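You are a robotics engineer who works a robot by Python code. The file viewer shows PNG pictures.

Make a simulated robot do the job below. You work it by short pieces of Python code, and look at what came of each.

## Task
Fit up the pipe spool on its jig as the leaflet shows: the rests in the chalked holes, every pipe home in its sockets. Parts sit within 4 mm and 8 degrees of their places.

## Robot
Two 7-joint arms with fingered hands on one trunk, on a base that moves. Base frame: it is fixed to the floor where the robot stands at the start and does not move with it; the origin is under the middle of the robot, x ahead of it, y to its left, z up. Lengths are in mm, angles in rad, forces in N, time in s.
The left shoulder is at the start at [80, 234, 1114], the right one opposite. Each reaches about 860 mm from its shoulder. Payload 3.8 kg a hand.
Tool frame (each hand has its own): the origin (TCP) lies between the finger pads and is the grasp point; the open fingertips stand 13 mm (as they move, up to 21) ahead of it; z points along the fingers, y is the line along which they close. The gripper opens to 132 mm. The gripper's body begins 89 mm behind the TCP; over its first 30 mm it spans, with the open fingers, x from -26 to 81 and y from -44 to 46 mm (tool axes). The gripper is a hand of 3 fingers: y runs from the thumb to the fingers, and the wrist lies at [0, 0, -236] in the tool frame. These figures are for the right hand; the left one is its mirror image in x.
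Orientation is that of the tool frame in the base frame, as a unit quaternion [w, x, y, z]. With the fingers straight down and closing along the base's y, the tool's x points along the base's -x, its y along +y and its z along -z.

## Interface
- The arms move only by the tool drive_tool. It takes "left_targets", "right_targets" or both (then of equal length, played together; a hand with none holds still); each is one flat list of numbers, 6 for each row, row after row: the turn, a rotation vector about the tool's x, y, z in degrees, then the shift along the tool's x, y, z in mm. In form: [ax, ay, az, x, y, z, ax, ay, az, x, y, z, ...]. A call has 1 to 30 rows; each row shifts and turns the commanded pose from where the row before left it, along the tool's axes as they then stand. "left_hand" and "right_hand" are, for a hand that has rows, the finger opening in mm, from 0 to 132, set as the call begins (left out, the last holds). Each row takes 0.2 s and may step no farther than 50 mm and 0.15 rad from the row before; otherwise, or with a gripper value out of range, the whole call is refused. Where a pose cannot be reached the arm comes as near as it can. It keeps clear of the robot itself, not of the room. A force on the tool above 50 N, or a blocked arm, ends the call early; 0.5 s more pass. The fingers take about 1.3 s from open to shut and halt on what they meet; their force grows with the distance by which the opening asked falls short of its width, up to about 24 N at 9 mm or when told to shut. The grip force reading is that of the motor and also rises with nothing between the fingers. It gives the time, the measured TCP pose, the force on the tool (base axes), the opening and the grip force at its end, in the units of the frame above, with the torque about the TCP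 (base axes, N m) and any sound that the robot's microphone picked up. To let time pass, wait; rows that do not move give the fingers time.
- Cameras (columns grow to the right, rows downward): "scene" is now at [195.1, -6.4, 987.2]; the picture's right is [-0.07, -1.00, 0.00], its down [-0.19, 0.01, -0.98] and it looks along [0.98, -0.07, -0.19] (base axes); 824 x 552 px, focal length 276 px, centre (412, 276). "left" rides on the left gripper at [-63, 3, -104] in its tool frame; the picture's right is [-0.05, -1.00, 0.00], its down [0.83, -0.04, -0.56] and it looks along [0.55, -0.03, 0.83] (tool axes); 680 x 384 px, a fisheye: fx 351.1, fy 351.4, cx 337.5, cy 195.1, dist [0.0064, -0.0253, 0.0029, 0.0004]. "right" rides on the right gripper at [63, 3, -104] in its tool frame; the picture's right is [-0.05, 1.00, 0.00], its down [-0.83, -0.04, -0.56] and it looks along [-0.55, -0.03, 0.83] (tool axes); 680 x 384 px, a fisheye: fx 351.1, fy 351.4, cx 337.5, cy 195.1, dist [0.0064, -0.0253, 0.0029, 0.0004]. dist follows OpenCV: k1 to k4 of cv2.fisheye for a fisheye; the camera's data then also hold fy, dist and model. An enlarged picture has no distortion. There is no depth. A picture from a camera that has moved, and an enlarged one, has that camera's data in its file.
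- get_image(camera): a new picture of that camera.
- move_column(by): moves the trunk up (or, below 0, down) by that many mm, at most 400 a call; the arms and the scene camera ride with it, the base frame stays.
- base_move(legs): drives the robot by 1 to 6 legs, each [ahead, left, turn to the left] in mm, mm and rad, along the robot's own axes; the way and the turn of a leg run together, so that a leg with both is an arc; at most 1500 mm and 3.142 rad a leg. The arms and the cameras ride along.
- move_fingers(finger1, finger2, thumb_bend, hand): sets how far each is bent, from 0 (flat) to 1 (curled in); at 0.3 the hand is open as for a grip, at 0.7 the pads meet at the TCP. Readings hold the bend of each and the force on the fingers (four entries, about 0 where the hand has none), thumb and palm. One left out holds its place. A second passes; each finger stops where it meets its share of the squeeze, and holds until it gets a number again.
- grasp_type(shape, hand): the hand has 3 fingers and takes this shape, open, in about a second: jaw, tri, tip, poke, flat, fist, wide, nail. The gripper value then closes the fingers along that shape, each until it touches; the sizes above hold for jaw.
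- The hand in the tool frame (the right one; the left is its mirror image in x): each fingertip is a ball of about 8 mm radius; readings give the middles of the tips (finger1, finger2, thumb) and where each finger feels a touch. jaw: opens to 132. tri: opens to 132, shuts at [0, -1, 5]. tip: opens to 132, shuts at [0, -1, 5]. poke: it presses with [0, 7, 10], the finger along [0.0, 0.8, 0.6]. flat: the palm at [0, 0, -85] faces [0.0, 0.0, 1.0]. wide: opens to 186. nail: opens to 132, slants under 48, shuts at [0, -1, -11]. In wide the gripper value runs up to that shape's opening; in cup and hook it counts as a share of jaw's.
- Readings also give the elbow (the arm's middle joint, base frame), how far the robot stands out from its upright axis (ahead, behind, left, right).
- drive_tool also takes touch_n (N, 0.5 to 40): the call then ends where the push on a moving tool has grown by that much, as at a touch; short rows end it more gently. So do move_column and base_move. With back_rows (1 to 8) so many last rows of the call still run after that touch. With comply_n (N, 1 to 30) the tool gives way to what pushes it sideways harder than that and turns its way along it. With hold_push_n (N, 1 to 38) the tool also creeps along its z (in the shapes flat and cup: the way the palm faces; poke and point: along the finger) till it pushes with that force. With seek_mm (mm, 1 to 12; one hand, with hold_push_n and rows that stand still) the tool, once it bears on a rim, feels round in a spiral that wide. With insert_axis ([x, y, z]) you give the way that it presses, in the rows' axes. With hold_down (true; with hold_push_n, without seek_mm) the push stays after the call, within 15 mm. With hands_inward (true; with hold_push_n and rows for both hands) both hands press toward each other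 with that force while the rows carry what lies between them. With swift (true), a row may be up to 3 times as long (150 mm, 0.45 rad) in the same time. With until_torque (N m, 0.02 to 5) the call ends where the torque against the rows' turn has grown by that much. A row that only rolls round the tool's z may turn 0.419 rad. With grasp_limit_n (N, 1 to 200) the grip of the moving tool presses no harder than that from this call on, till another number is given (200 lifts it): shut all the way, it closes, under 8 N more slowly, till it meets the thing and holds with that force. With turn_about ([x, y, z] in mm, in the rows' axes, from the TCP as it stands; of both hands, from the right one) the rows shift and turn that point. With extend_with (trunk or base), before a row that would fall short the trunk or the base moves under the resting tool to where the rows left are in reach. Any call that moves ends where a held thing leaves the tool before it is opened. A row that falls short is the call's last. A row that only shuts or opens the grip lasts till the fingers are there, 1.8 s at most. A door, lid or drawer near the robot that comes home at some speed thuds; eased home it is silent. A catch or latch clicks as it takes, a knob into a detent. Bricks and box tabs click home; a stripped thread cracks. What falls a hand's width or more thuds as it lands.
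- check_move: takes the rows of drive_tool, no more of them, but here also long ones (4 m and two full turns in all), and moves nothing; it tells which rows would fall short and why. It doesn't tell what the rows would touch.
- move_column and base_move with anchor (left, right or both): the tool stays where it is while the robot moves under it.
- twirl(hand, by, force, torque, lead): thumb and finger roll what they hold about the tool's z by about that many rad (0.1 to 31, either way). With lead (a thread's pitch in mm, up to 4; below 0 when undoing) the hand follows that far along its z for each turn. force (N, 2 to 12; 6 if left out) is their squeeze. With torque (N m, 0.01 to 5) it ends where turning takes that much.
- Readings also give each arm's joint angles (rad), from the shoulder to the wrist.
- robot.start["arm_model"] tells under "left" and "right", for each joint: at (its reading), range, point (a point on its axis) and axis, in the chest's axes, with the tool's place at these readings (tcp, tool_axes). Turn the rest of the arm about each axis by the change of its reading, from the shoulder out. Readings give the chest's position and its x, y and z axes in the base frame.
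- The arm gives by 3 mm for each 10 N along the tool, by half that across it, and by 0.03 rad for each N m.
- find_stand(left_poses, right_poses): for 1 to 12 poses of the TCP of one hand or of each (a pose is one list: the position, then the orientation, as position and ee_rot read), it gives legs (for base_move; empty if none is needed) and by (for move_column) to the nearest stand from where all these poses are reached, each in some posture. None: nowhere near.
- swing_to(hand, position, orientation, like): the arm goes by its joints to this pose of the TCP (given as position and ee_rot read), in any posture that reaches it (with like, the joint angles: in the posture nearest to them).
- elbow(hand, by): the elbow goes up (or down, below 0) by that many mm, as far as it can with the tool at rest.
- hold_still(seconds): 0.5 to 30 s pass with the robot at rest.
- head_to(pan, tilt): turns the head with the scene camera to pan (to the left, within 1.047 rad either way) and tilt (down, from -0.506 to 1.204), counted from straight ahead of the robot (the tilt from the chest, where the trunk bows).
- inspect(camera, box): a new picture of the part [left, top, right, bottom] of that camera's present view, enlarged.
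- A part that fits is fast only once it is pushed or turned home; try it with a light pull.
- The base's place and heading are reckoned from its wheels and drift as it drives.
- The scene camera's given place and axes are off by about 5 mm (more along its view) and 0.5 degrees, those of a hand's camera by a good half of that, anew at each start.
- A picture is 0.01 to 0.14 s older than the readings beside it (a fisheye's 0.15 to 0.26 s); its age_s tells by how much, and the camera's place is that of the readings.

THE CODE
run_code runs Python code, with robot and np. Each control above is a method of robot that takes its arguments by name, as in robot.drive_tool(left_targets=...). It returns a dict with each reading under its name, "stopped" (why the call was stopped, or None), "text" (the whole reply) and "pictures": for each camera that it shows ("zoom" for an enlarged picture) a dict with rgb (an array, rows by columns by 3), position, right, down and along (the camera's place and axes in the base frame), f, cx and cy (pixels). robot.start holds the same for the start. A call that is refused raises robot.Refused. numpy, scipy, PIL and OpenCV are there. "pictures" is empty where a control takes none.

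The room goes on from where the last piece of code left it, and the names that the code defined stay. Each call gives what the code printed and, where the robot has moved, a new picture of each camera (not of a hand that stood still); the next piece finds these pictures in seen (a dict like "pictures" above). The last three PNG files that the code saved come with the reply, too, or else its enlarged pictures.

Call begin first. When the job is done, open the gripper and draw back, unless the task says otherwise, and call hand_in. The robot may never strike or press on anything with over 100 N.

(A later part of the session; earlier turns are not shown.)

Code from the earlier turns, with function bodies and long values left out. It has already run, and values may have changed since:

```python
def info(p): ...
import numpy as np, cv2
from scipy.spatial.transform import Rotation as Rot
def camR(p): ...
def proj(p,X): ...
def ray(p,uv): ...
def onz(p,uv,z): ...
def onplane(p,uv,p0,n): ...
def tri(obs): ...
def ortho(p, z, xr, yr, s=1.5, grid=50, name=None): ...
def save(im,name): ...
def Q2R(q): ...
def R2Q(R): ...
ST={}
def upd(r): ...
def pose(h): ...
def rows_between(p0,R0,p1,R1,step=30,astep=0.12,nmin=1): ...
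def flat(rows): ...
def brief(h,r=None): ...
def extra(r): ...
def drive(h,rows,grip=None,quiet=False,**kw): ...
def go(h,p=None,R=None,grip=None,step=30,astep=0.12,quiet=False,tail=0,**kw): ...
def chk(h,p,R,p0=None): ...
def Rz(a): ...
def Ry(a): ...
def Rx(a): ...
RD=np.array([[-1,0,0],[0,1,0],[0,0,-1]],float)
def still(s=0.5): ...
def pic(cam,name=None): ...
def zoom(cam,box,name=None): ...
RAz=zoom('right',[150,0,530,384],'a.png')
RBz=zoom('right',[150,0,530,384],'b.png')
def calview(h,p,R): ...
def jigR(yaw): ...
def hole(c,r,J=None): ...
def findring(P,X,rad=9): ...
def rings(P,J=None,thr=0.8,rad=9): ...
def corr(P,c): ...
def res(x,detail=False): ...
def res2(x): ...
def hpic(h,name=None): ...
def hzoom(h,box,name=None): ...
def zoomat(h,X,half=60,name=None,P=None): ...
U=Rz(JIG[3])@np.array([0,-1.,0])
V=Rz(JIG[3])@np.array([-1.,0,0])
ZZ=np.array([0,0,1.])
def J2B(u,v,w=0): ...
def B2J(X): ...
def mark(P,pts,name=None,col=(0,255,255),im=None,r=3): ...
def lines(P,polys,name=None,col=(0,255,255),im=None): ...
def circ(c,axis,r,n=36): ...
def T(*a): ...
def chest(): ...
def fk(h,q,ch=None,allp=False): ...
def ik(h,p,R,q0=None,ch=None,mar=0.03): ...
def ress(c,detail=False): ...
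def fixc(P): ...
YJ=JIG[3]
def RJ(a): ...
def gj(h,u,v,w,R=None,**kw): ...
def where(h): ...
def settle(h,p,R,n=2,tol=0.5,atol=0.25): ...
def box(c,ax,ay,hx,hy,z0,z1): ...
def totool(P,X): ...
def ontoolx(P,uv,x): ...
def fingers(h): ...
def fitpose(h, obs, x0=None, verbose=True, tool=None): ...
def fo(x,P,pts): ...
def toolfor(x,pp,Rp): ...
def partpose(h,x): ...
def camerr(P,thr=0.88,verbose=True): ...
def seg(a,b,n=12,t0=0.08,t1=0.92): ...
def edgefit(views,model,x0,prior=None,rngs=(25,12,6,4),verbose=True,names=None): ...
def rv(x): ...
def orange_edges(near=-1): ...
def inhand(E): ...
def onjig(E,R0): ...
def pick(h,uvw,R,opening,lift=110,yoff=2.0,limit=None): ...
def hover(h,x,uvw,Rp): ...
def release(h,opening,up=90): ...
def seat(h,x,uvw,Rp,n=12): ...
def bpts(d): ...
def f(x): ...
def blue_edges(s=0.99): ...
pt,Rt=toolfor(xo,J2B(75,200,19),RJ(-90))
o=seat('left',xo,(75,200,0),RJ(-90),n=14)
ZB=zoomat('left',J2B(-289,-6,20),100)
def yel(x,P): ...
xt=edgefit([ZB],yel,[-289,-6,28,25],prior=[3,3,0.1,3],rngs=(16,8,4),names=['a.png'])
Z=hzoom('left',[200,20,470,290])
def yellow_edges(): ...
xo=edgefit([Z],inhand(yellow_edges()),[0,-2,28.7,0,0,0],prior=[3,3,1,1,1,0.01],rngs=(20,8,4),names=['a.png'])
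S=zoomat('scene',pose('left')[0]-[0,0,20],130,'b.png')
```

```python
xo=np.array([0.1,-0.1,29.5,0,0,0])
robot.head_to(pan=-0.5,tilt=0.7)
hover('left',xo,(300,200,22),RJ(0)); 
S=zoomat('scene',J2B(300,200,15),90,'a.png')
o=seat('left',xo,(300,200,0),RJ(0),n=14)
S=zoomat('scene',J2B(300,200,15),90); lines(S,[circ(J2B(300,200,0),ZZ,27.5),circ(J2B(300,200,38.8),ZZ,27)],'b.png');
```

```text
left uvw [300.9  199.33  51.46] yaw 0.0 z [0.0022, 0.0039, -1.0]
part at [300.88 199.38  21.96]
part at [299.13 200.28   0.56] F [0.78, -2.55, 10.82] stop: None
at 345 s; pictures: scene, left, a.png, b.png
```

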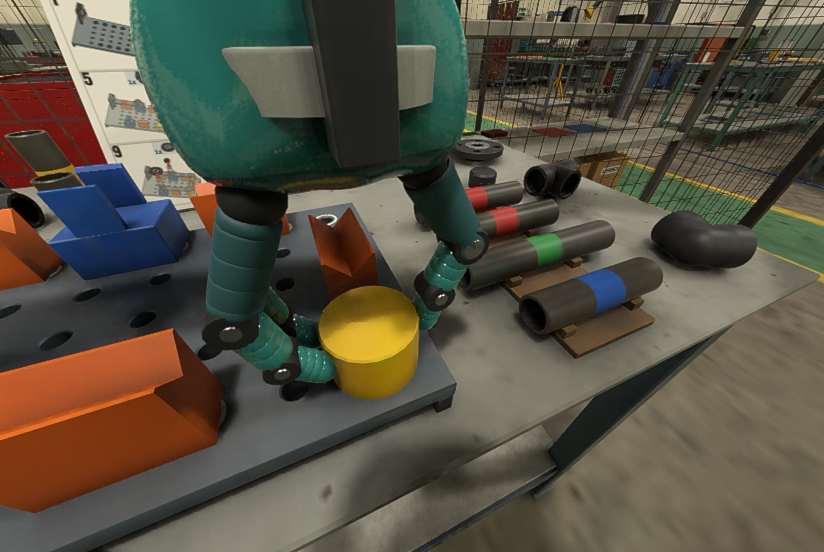

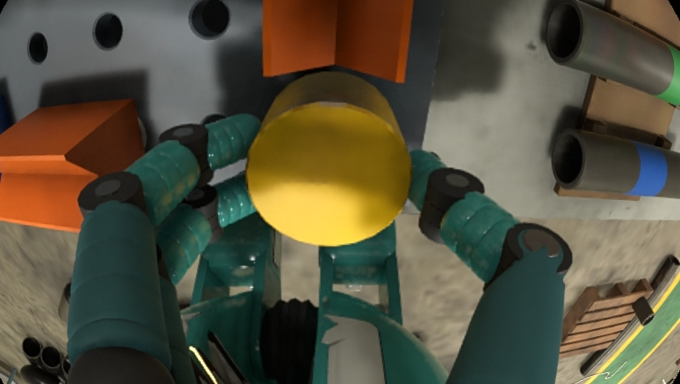

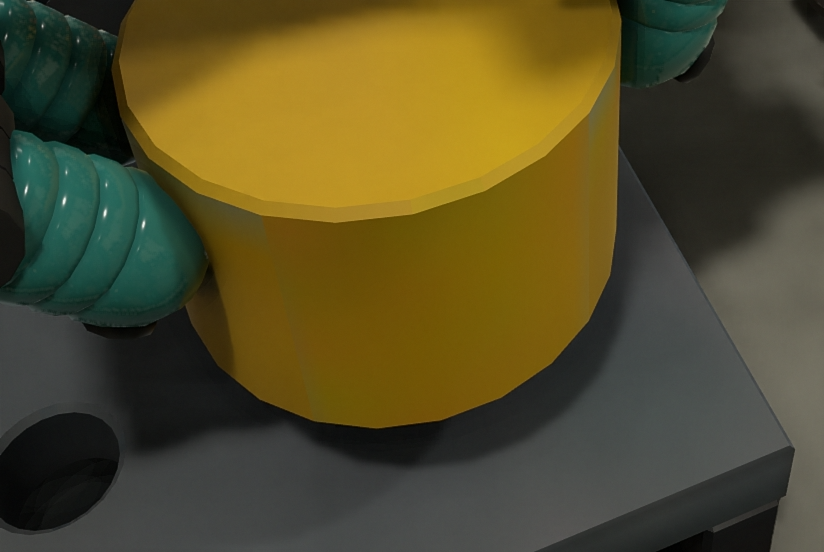

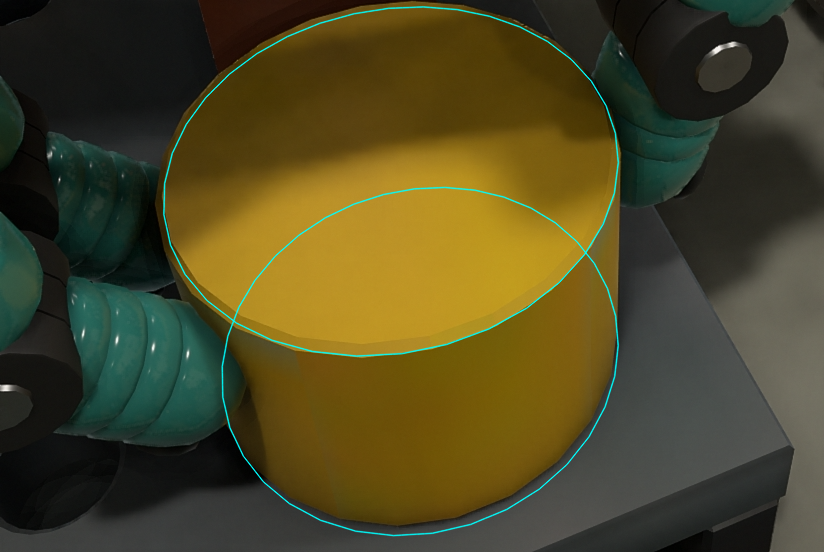

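```python
release('left',70,120)
robot.head_to(pan=0.5,tilt=0.4)
gj('left',100,110,170,RJ(0),quiet=True,step=40); gj('left',-200,110,220,RJ(0),quiet=True,step=40,grip=76)
r=upd(robot.move_column(by=-75)); print(ST['chest position'],r['stopped']); where('left'); where('right')
gj('left',-289,-103,110,RJ(0)); still(0.6)
ZB=zoomat('left',J2B(-289,-103,20),100)
xt=edgefit([ZB],yel,[-289,-103,28,27],prior=[3,3,0.1,3],rngs=(20,8,4),names=['a.png'])
```

```text
left t 347.4 p [286.6 -71.3 923.7] z [-0.002, -0.002, -1.0] y [0.1, 0.995, -0.002] F [0.1, -0.1, -0.2] T [-0.01, 0.03, -0.02] w 69.4 gf 0.1 stop: None
left uvw [299.84 199.84 145.06] yaw 0.0 z [-0.0021, -0.0019, -1.0]
[32.5, 0.3, 1103.2] None
left uvw [-199.24  112.84  148.86] yaw 0.12 z [0.0039, -0.0022, -1.0]
right uvw [552.3  135.71 142.56] yaw 5.84 z [0.052, -0.0019, -0.9986]
left t 358.5 p [ 636.   483.2 1003.9] z [0.0, 0.0, -1.0] y [0.104, 0.995, 0.0] F [-0.3, -0.4, -0.1] T [-0.03, 0.0, 0.03] w 75.7 gf 0.1 stop: None
   err [-10.93  -1.76   0.16] ang 0.23 q [1.977, 0.976, -1.033, 0.258, -1.834, 1.805, -1.96]
fit [-288.94 -103.07   28.     26.95] n 53 med 0.59 in2px 0.87
at 359 s; pictures: scene, right, left, a.png
```

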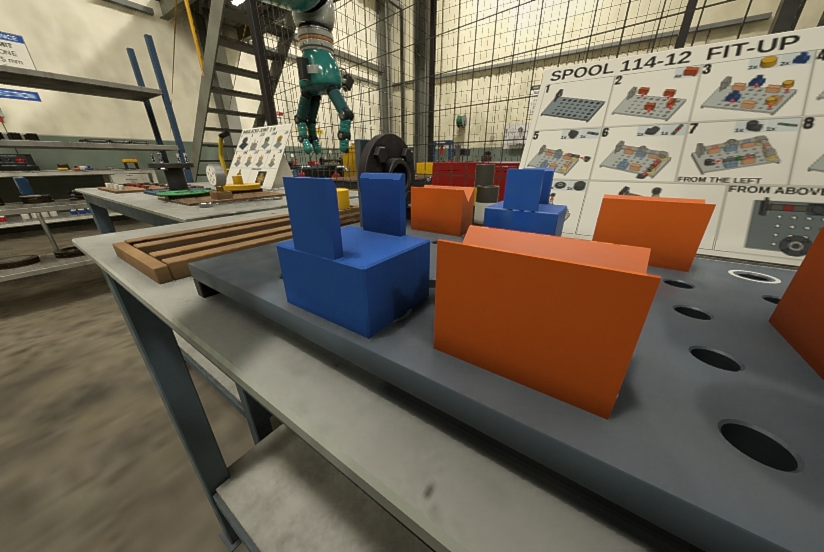

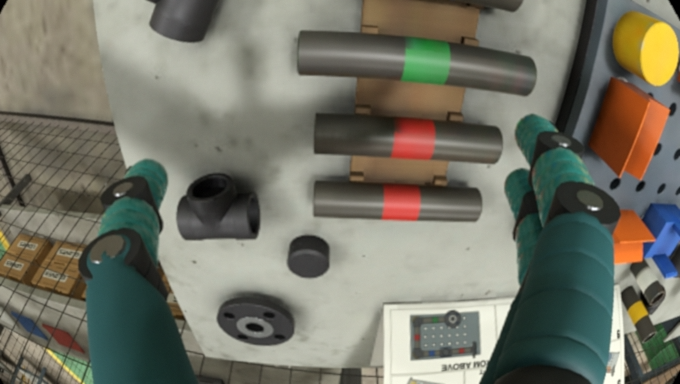

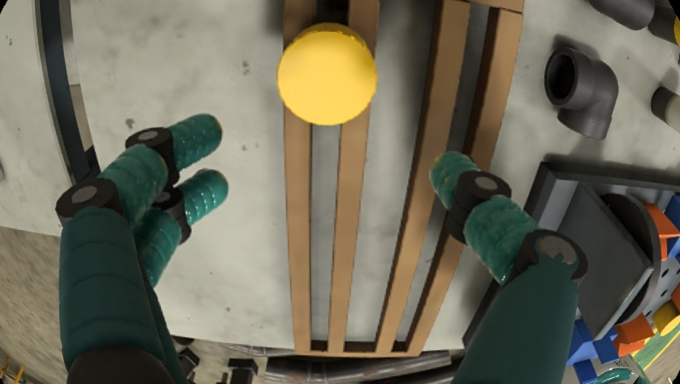

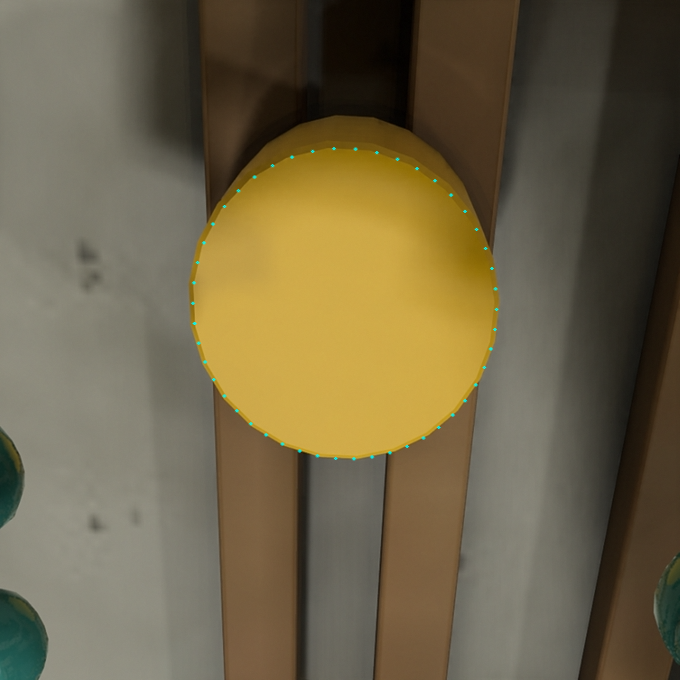

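```python
R10=Rz(YJ)@Ry(-10)@RD
gj('left',-289,-98,80,R10); settle('left',J2B(-289,-98,80),R10,tol=1.5,atol=0.6)
pick('left',(xt[0],xt[1]+0.9,17),R10,74,lift=0,yoff=0.5)
p,R=pose('left'); print(ST['left_joint angles'])
Rb=R.T@RJ(0); xo=np.r_[R.T@(J2B(xt[0],xt[1],-10.9)-p),np.degrees(Rot.from_matrix(Rb).as_rotvec())]; print(xo)
go('left',p+[0,0,30],R,step=10); go('left',p+[-50,0,110],R,step=25); still(); print(ST['left_mean force'])
gj('left',-200,110,140,R10,quiet=True)
r=upd(robot.move_column(by=75)); print(ST['chest position'],r['stopped']); where('left'); where('right')
Z=hzoom('left',[200,20,470,290])
x2=edgefit([Z],inhand(yellow_edges()),xo,prior=[3,3,1,1,1,0.01],rngs=(20,8,4),names=['a.png'])
```

```text
left t 360.0 p [640.7 483.6 973.2] z [0.167, -0.014, -0.986] y [0.1, 0.995, 0.002] F [-0.9, 0.0, -0.6] T [0.02, 0.0, -0.02] w 75.7 gf 0.0 stop: None
   err [-1.25 -1.86 -0.54] ang 0.38 q [1.702, 1.234, -0.897, 0.85, -1.7, 1.651, -1.674]
left uvw [-288.98  -98.35   79.46] yaw -0.11 z [0.1749, -0.013, -0.9845]
left uvw [-289.   -101.56   16.06] yaw 0.29 z [0.1745, -0.0222, -0.9844]
left t 367.4 p [647.7 485.7 909.9] z [0.172, -0.022, -0.985] y [0.095, 0.995, -0.006] F [-0.3, 0.4, 0.3] T [-0.01, -0.02, 0.01] w 47.7 gf 24.0 stop: None
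  bend [0.56, 0.56, 0.55] ff [11.5, 11.7, 0.0, 0.1, 22.8, 0.0] tips [[-11.9, 30.9, 4.9], [11.9, 30.5, 6.0], [0.6, -32.7, 3.6]]
[1.581, 1.213, -0.897, 0.866, -1.684, 1.525, -1.665]
[ 5.32 -0.71 26.55 -0.3  10.01  0.32]
left t 368.5 p [645.9 486.2 941. ] z [0.174, -0.022, -0.984] y [0.095, 0.995, -0.006] F [0.5, 0.2, -3.4] T [0.01, 0.01, 0.01] w 47.7 gf 24.2 stop: None
   err [-1.8  0.5  1.1] ang 0.11 q [1.641, 1.222, -0.897, 0.846, -1.689, 1.581, -1.674]
left t 369.7 p [ 598.9  484.4 1017.6] z [0.168, -0.024, -0.985] y [0.095, 0.995, -0.008] F [0.0, -1.1, -2.2] T [-0.02, -0.01, -0.01] w 47.7 gf 23.7 stop: None
   err [ 1.2 -1.3 -2.3] ang 0.26 q [1.681, 1.391, -0.846, 1.087, -1.621, 1.738, -1.562]
[0.14, 0.17, -2.53]
[-15.6, -0.3, 1181.6] None
left uvw [-199.84  109.89  212.86] yaw -0.11 z [0.167, -0.0126, -0.9859]
right uvw [551.68 133.56 213.06] yaw 5.95 z [0.044, -0.0059, -0.999]
fit [ 4.19  0.61 26.42  0.71  9.64  0.32] n 71 med 0.66 in2px 0.82
at 373 s; pictures: scene, right, left, a.png
```

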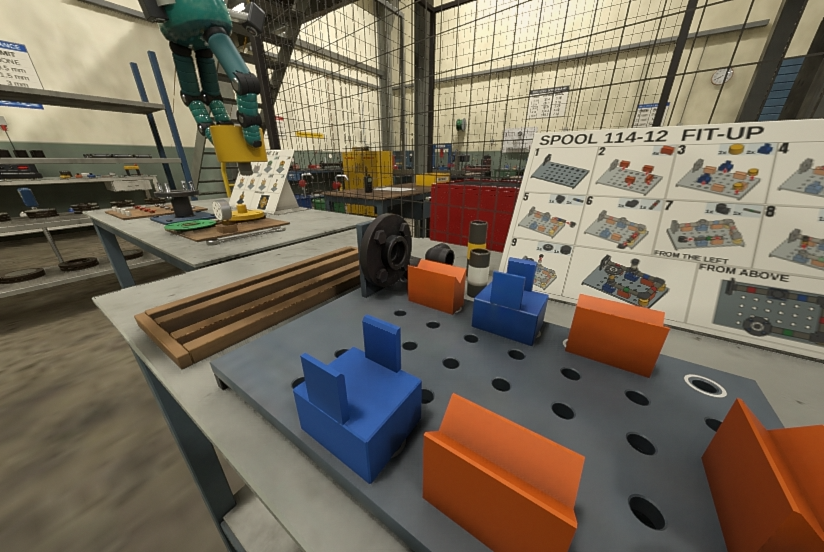

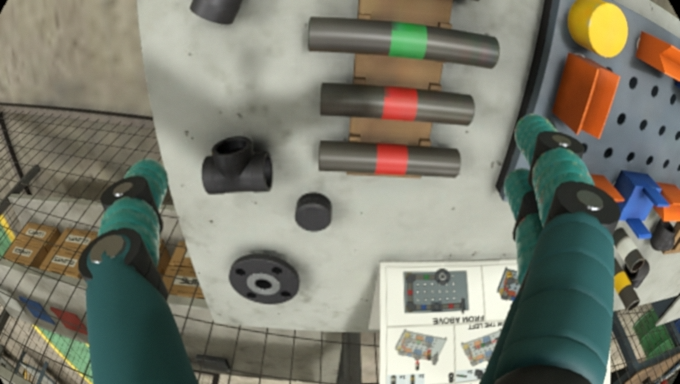

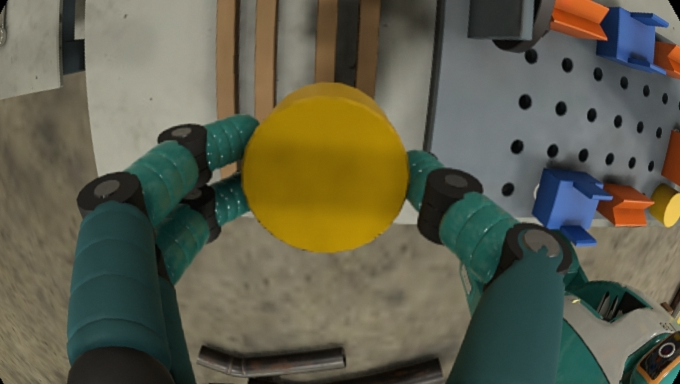

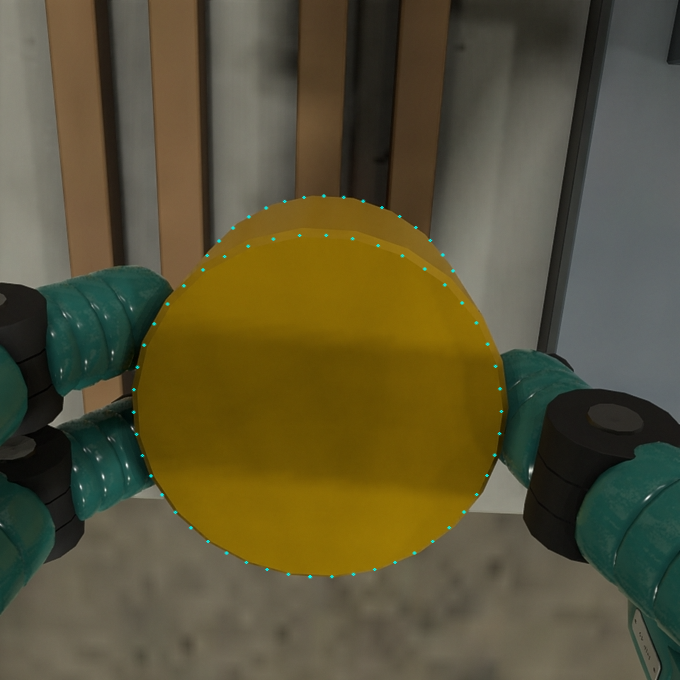

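```python
xo=np.array([4.0,0.2,26.5,0.3,9.8,0.3])
pt,Rt=toolfor(xo,J2B(60,100,140),RJ(-50)); go('left',pt,Rt,step=40,quiet=True)
pt,Rt=toolfor(xo,J2B(300,0,110),RJ(-90)); go('left',pt,Rt,step=40)
robot.head_to(pan=-0.2,tilt=0.4)
hover('left',xo,(300,0,22),RJ(-90)); brief('left')
S=zoomat('scene',J2B(300,0,15),50,'a.png')
```

```text
left t 377.6 p [ 484.   -89.3 1030.4] z [-0.009, -0.167, -0.986] y [0.996, -0.09, 0.006] F [-0.6, 0.2, -2.6] T [0.01, -0.02, -0.03] w 47.7 gf 23.6 stop: None
   err [-1.35  0.92 -0.13] ang 0.29 q [1.67, 0.328, -0.988, 1.201, -1.637, 1.67, -2.04]
left uvw [298.67  -0.14  49.76] yaw -89.28 z [-0.0088, -0.1675, -0.9858]
part at [299.16  -0.51  22.97]
left t 382.9 p [485.9 -89.5 943.5] z [-0.009, -0.167, -0.986] y [0.996, -0.087, 0.006] F [0.2, 0.2, -2.4] T [-0.02, 0.02, 0.06] w 47.7 gf 23.6 stop: None
at 383 s; pictures: scene, left, a.png
```

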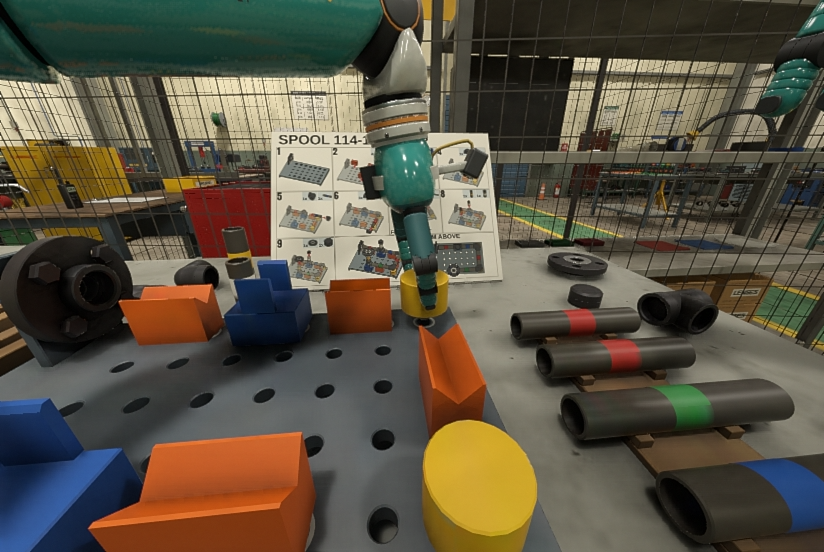

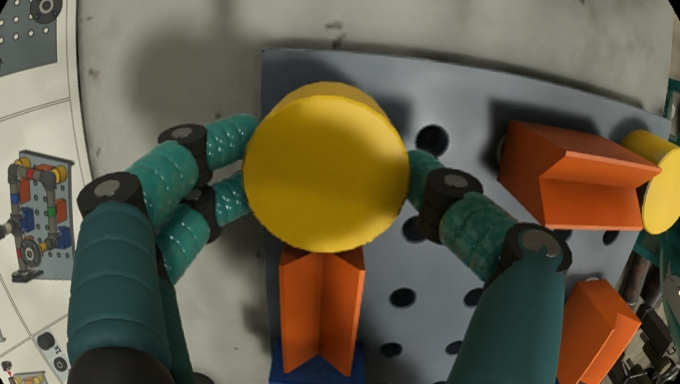

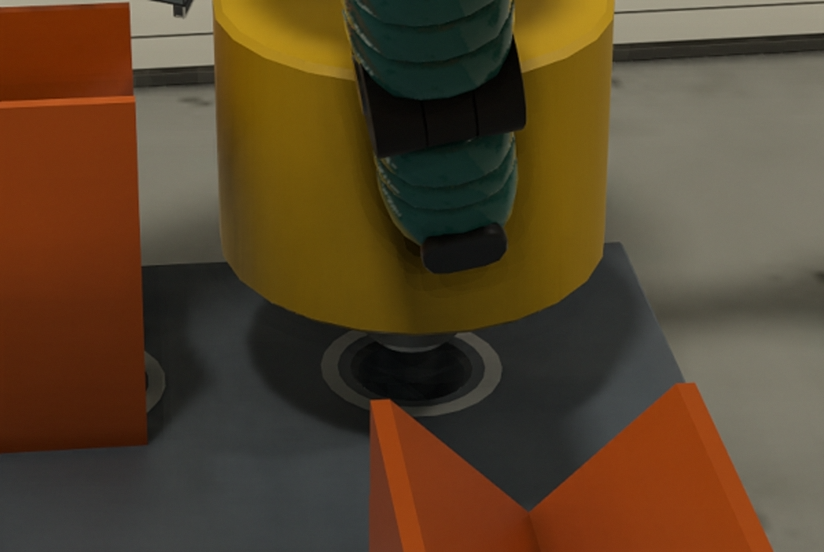

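```python
o=seat('left',xo,(299.5,0,0),RJ(-90),n=14)
assert o[2]<2.5
release('left',68,120)
S=zoomat('scene',J2B(300,0,15),50); lines(S,[circ(J2B(300,0,0),ZZ,27.5),circ(J2B(300,0,38.8),ZZ,27)],'b.png')
gj('left',60,80,170,RJ(-60),quiet=True,step=40); gj('left',10,0,150,RJ(-90)); still(0.6)
FL1=zoomat('left',J2B(-50,0,62),80,'a.png')
robot.head_to(pan=0.5,tilt=0.35); still()
FL2=zoomat('scene',J2B(-50,0,62),50,'c.png')
```

```text
part at [299.95   0.37   1.97] F [-0.61, -1.97, 0.59] stop: stopped in row 12 (left hand): the force on the tool changed by as much as was asked; the commanded pose now lies on the row's line, as far along as the tool got
part at [299.06   0.97   0.27] F [-0.82, -1.32, 14.87] stop: None
left t 390.6 p [486.6 -90.3 922.5] z [-0.014, -0.171, -0.985] y [0.995, -0.098, 0.003] F [0.1, -0.1, 0.8] T [-0.03, -0.01, -0.01] w 66.9 gf 0.0 stop: None
left uvw [298.5    1.18 138.86] yaw -89.87 z [-0.0141, -0.1714, -0.9851]
left t 396.2 p [ 512.   197.2 1045.5] z [-0.003, 0.0, -1.0] y [0.995, -0.102, -0.003] F [-0.1, 0.3, -0.1] T [0.01, -0.01, 0.01] w 67.0 gf 0.0 stop: None
   err [-2.58 -0.54  1.76] ang 0.19 q [1.562, 0.96, -1.042, 1.494, -1.52, 1.778, -2.367]
at 399 s; pictures: scene, left, b.png, a.png, c.png
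```

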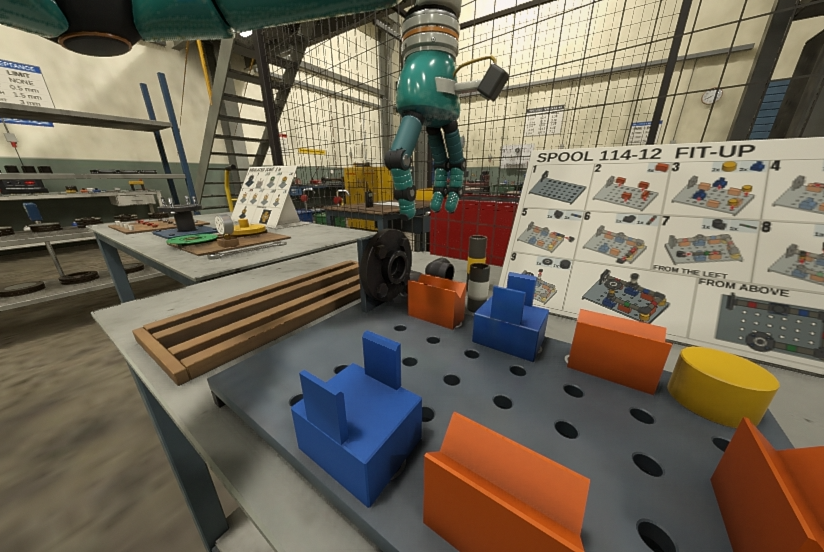

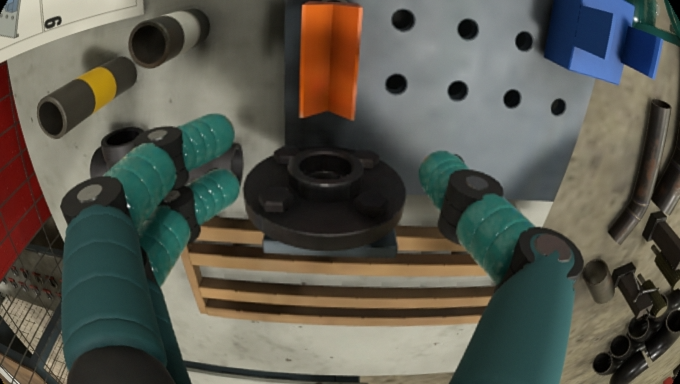

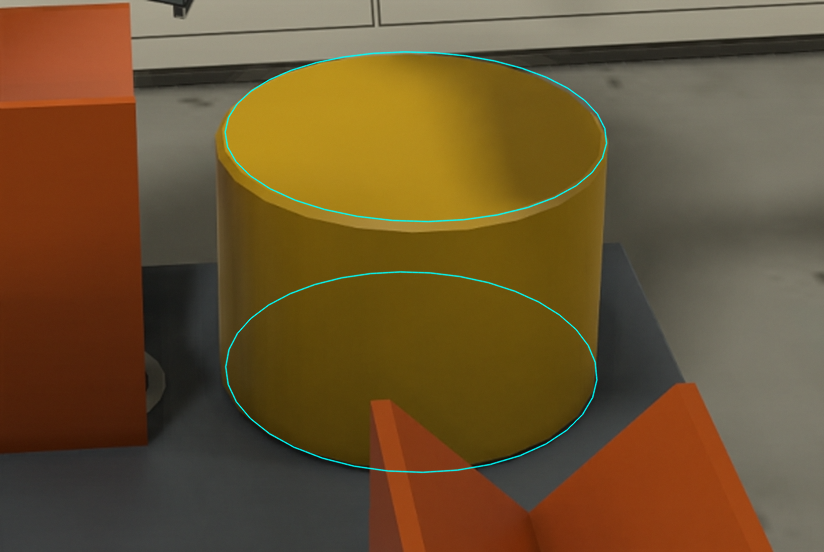

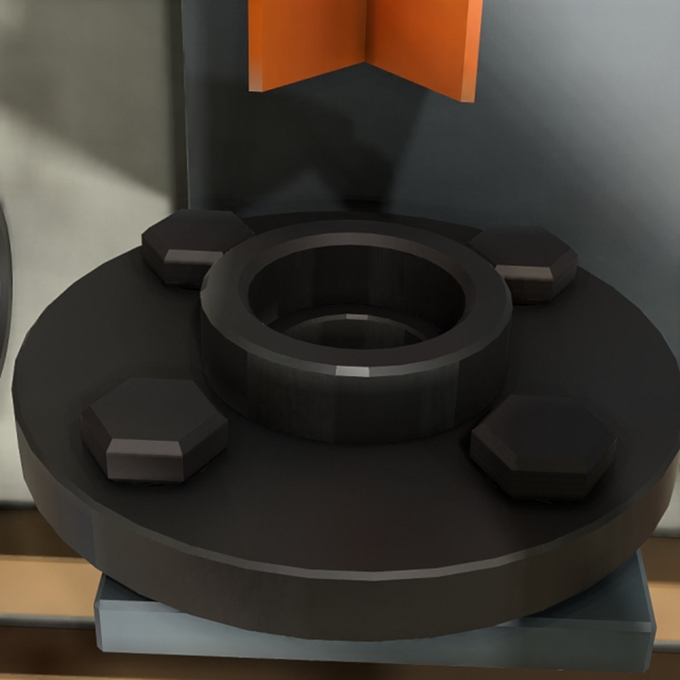

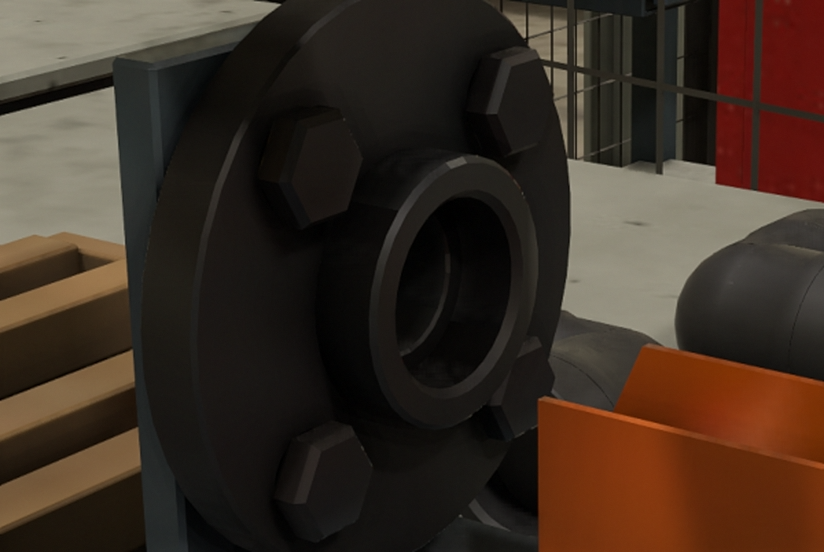

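```python
def bright(P,name,g=0.55):
    save((255*(P['rgb']/255.)**g).astype(np.uint8),name)
print(T((FL1,(357,290)),(FL2,(453,292))))
def flm(x,P): return [circ(J2B(x[0],x[1],x[2]),U,x[3],40)]
xf=edgefit([FL1,FL2],flm,[-41,0,62,17.3],prior=[5,5,5,3],rngs=(12,8,4),names=['a.png','b.png'])
print(B2J(onplane(FL1,(357,315),J2B(0,xf[1],xf[2]-14.5),ZZ)))
gj('left',-100,120,200,RJ(-30),quiet=True,step=40)
gj('right',480,120,150,RJ(0),grip=132); still(0.6)
PR1=hpic('right'); PR1z=hzoom('right',[150,0,530,384],'c.png')
```

```text
[518.03 247.48 955.15] [-39.84   1.53  61.41] [0.2, 0.2]
[518.03 247.48 955.15]
fit [-40.49   0.04  60.63  17.13] n 80 med 0.61 in2px 0.74
[-53.56   1.61  46.13]
right t 402.3 p [ 348.  -257.7 1044.2] z [0.0, 0.0, -1.0] y [0.098, 0.995, 0.0] F [-0.2, -0.2, -0.6] T [-0.02, 0.0, -0.03] w 131.7 gf 0.1 stop: None
   err [-0.25  0.23  0.46] ang 0.12 q [1.227, 1.354, -0.695, 2.203, 1.78, -1.798, -0.316]
at 403 s; pictures: scene, right, left, a.png, b.png, c.png
```

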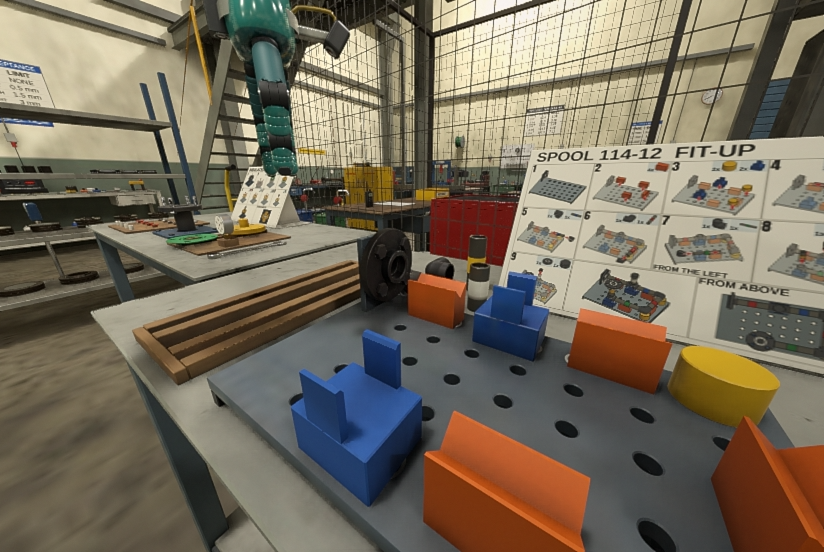

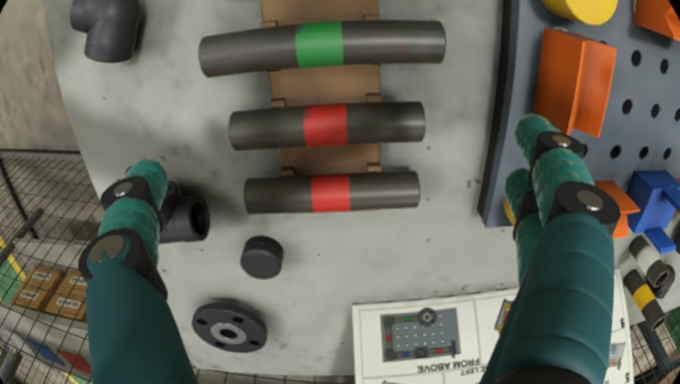

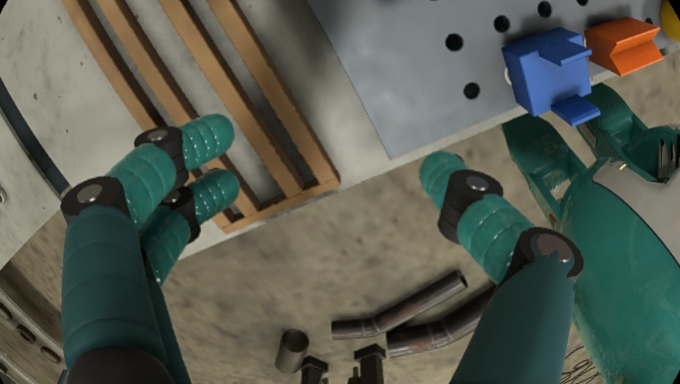

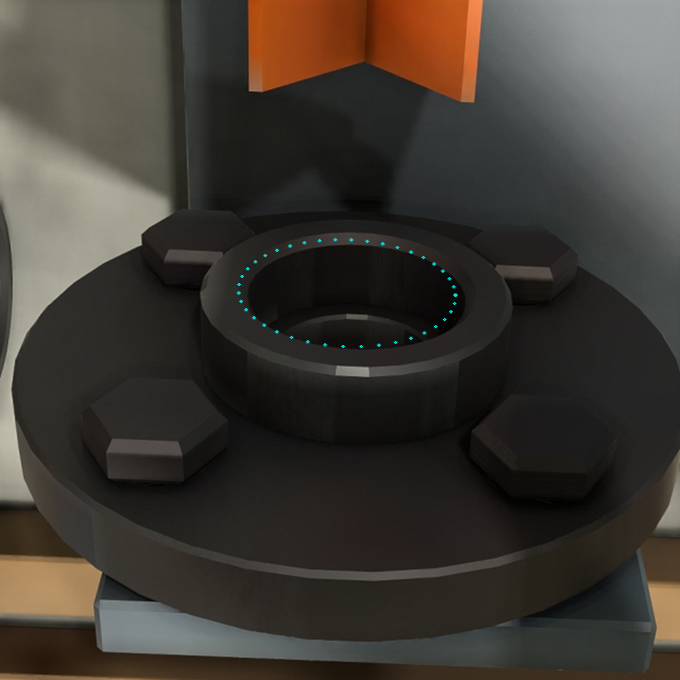

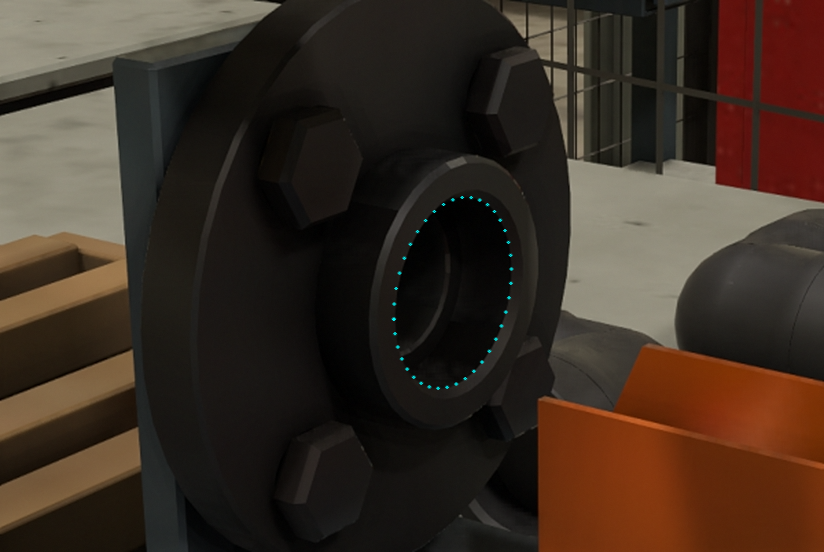

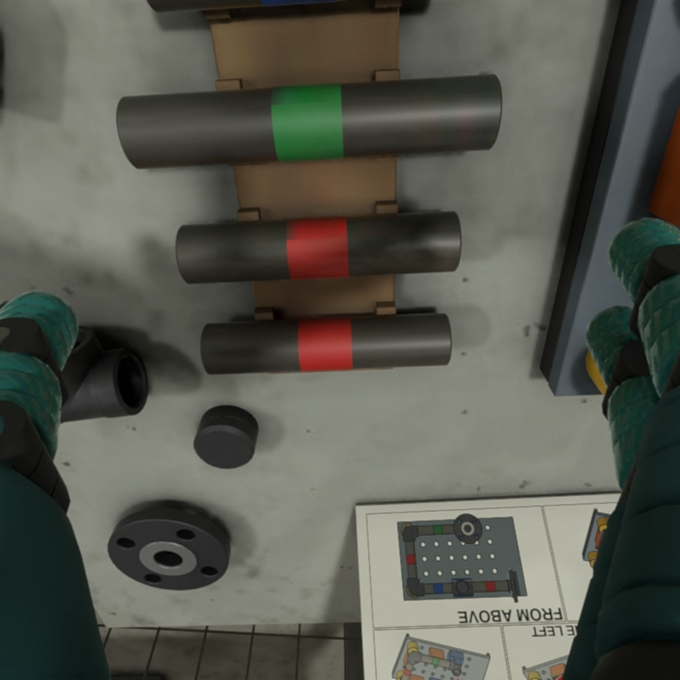

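```python
lib7=r'''
def cyl_edges(a,b,r,P,ends=(1,1),n=14,t0=0.06,t1=0.94,sides=(1,-1)):
    a=np.array(a,float);b=np.array(b,float); d=(b-a)/np.linalg.norm(b-a); C=np.asarray(P['position'],float)
    e=(C-a)-((C-a)@d)*d; D=np.linalg.norm(e); e=e/D; f=np.cross(d,e); th=np.arccos(min(0.99,r/D))
    E=[seg(a+r*(np.cos(th)*e+s*np.sin(th)*f),b+r*(np.cos(th)*e+s*np.sin(th)*f),n,t0,t1) for s in sides]
    t=np.linspace(-th*0.85,th*0.85,10)[:,None]
    for c,on in zip((a,b),ends):
        if on: E.append(c+(r-0.5)*(np.cos(t)*e+np.sin(t)*f))
    return E
def pipe_model(x,P):
    c=J2B(*x[:3]); d=Rz(x[3])@U
    return cyl_edges(c-d*x[4]/2,c+d*x[4]/2,x[5],P)
'''
open('lib7.py','w').write(lib7); exec(lib7)
RAz=fixc(RAz);RBz=fixc(RBz)
print(T((PR1z,(326,344)),(RBz,(440,243)),(RAz,(433,320))),T((PR1z,(318,247)),(RBz,(453,133)),(RAz,(449,236))),T((PR1z,(308,123)),(RAz,(469,128))))
```

```text
[ 456.04 -276.51  887.73] [487.72  10.89  -6.01] [0.6, 0.5, 1.1]
[ 391.68 -270.28  888.04] [487.95  75.55  -5.7 ] [0.6, 0.7, 1.1]
[ 326.12 -264.23  894.33] [488.47 141.39   0.59] [0.4, 0.4]
[ 456.04 -276.51  887.73] [ 391.68 -270.28  888.04] [ 326.12 -264.23  894.33]
at 403 s; pictures: none, as the robot has not moved
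```

```python
RAz=fixc(RAz);RBz=fixc(RBz)
PP={}
PP['r1']=edgefit([PR1z,RAz,RBz],pipe_model,[488,10.9,-6,0,156,16.7],prior=[5,5,5,3,10,1],rngs=(12,6,4),names=['a.png'])
PP['r2']=edgefit([PR1z,RAz,RBz],pipe_model,[488,75.5,-6,0,156,16.7],prior=[5,5,5,3,10,1],rngs=(12,6,4))
PP['g']=edgefit([PR1z,RAz],pipe_model,[488,140.5,-6,0,181,16.7],prior=[5,5,0.5,3,10,1],rngs=(12,6,4))
print(T((RBz,(168,272)),(RAz,(192,345))))
def tee_edges(c,dR,dB,P,L=36,r=23,Lb=None):
    Lb=Lb or L
    E=cyl_edges(c-dR*L,c+dR*L,r,P,sides=())
    for s in(1,-1):
        e=cyl_edges(c-dR*L,c+dR*L,r,P,ends=(0,0),sides=(s,))[0]
        if (e.mean(0)-c)@dB<0: E.append(e)
        else: E+= [cyl_edges(c-dR*L,c+dR*L,r,P,ends=(0,0),sides=(s,),n=4,t0=a,t1=b)[0] for a,b in((0.02,0.13),(0.87,0.98))]
    E+=cyl_edges(c+dB*(r+2),c+dB*Lb,r,P,ends=(0,1),n=5)
    return E
def tee_model(x,P):
    return tee_edges(J2B(*x[:3]),Rz(x[3])@U,Rz(x[3])@V,P,x[4],x[5])
gj('right',640,-10,140,Rz(YJ)@Ry(15)@RD); still(0.6)
TZ1=zoomat('right',J2B(665,-20,0),70,'b.png')
robot.head_to(pan=-0.95,tilt=0.35); still()
TZ2=zoomat('scene',J2B(665,-20,0),40,'c.png')
```

```text
fit [489.28   8.03 -12.75   0.06 153.63  18.13] n 150 med 0.57 in2px 0.88
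fit [490.09  74.82  -8.1    0.04 152.31  16.65] n 150 med 0.44 in2px 0.88
fit [488.72 138.43 -14.28   0.06 181.19  16.94] n 102 med 0.46 in2px 0.97
[ 467.67 -454.91  886.97] [664.07 -18.49  -6.77] [0.0, 0.0]
[ 467.67 -454.91  886.97]
right t 405.3 p [ 462.8 -428.5 1034.7] z [-0.259, 0.025, -0.966] y [0.099, 0.995, -0.001] F [0.1, 0.0, 0.4] T [0.0, 0.02, 0.05] w 131.7 gf 0.3 stop: None
   err [1.18 1.61 0.96] ang 0.12 q [1.457, 1.306, -1.141, 1.244, 1.763, -1.906, -1.178]
at 408 s; pictures: scene, right, a.png, b.png, c.png
```

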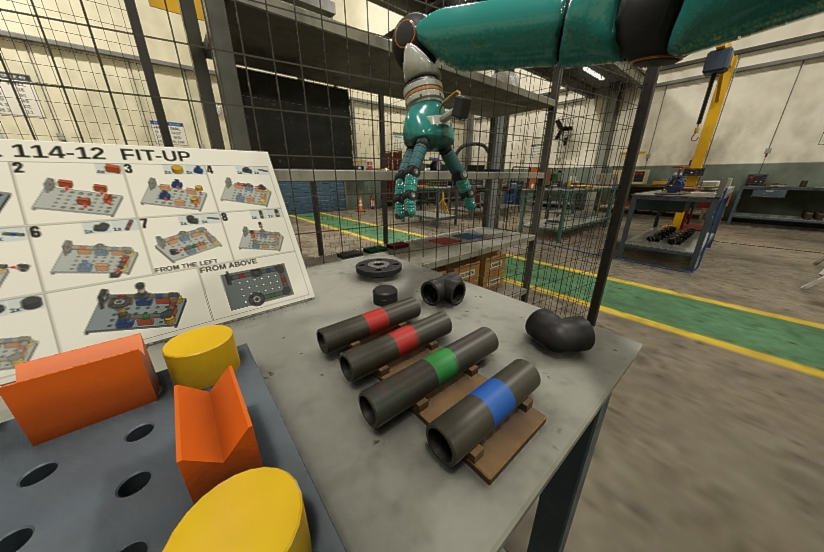

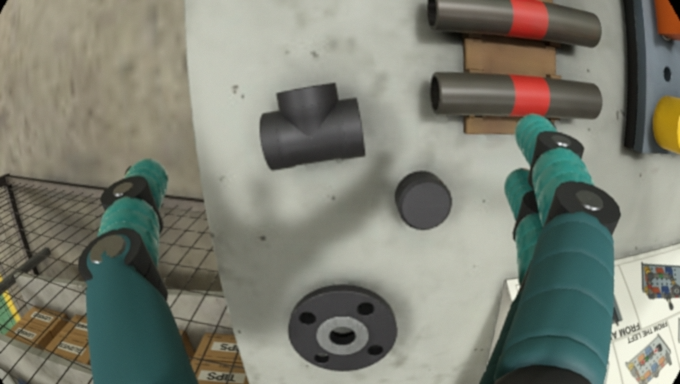

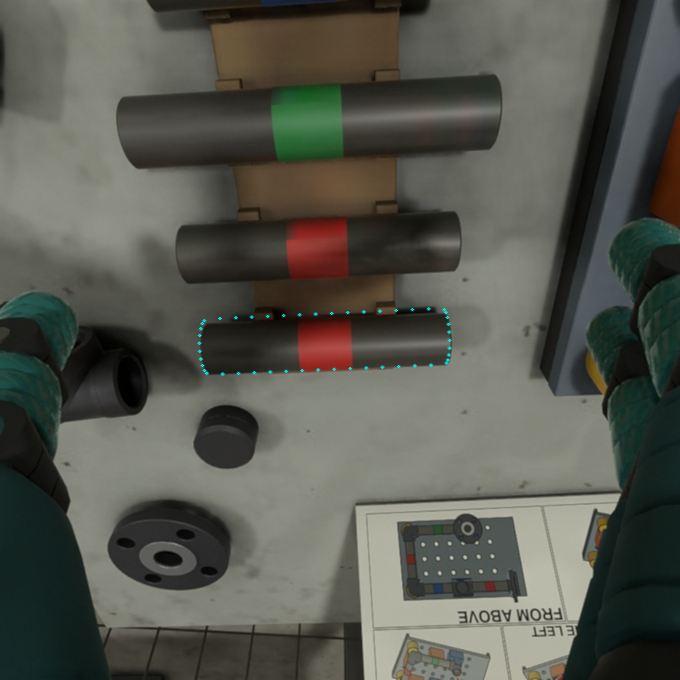

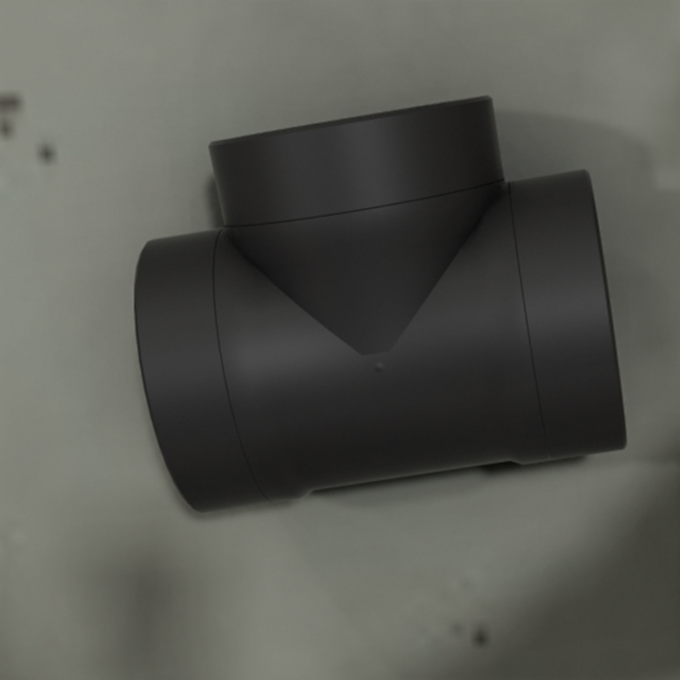

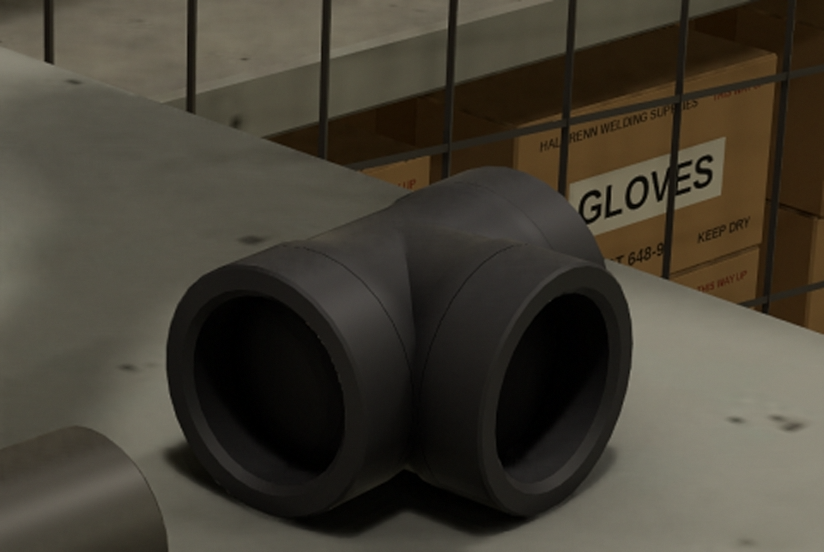

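```python
def tee_model(x,P):
    c=J2B(*x[:3]); dR=Rz(x[3])@U; dB=Rz(x[3])@V; L=x[4]; r=x[5]
    if P['cam']=='scene': return [circ(c-dR*L,dR,r-0.5,30),circ(c+dB*L,dB,r-0.5,30)]
    E=[]
    for d in(dR,-dR,dB): E+=cyl_edges(c+d*(L-12),c+d*L,r,P,ends=(0,1),n=5,t0=0.1,t1=0.8)
    return E
xtee=edgefit([TZ1,TZ2],tee_model,[664,-19,-9,10,37,23],prior=[5,5,5,5,3,2],rngs=(30,20,10,5),names=['a.png','b.png'])
PS=zoomat('scene',J2B(488,100,-8),130)
def pipes_model(x,P):
    E=[]
    for k,L in enumerate([x[4],x[4],x[4]+25]):
        c=J2B(x[0],x[1]+k*x[3],x[2]); E+=cyl_edges(c-U*L/2,c+U*L/2,16.7,P)
    return E
xp=edgefit([PS,PR1z,RAz],pipes_model,[489,10,-8,65,152],prior=[5,5,5,3,10],rngs=(8,5,3),names=['c.png'])
```

```text
fit [659.62 -19.41  -9.8    6.24  36.53  22.86] n 126 med 0.5 in2px 0.9
fit [489.08   9.99  -7.63  64.73 152.56] n 436 med 0.53 in2px 0.93
at 408 s; pictures: a.png, b.png, c.png
```

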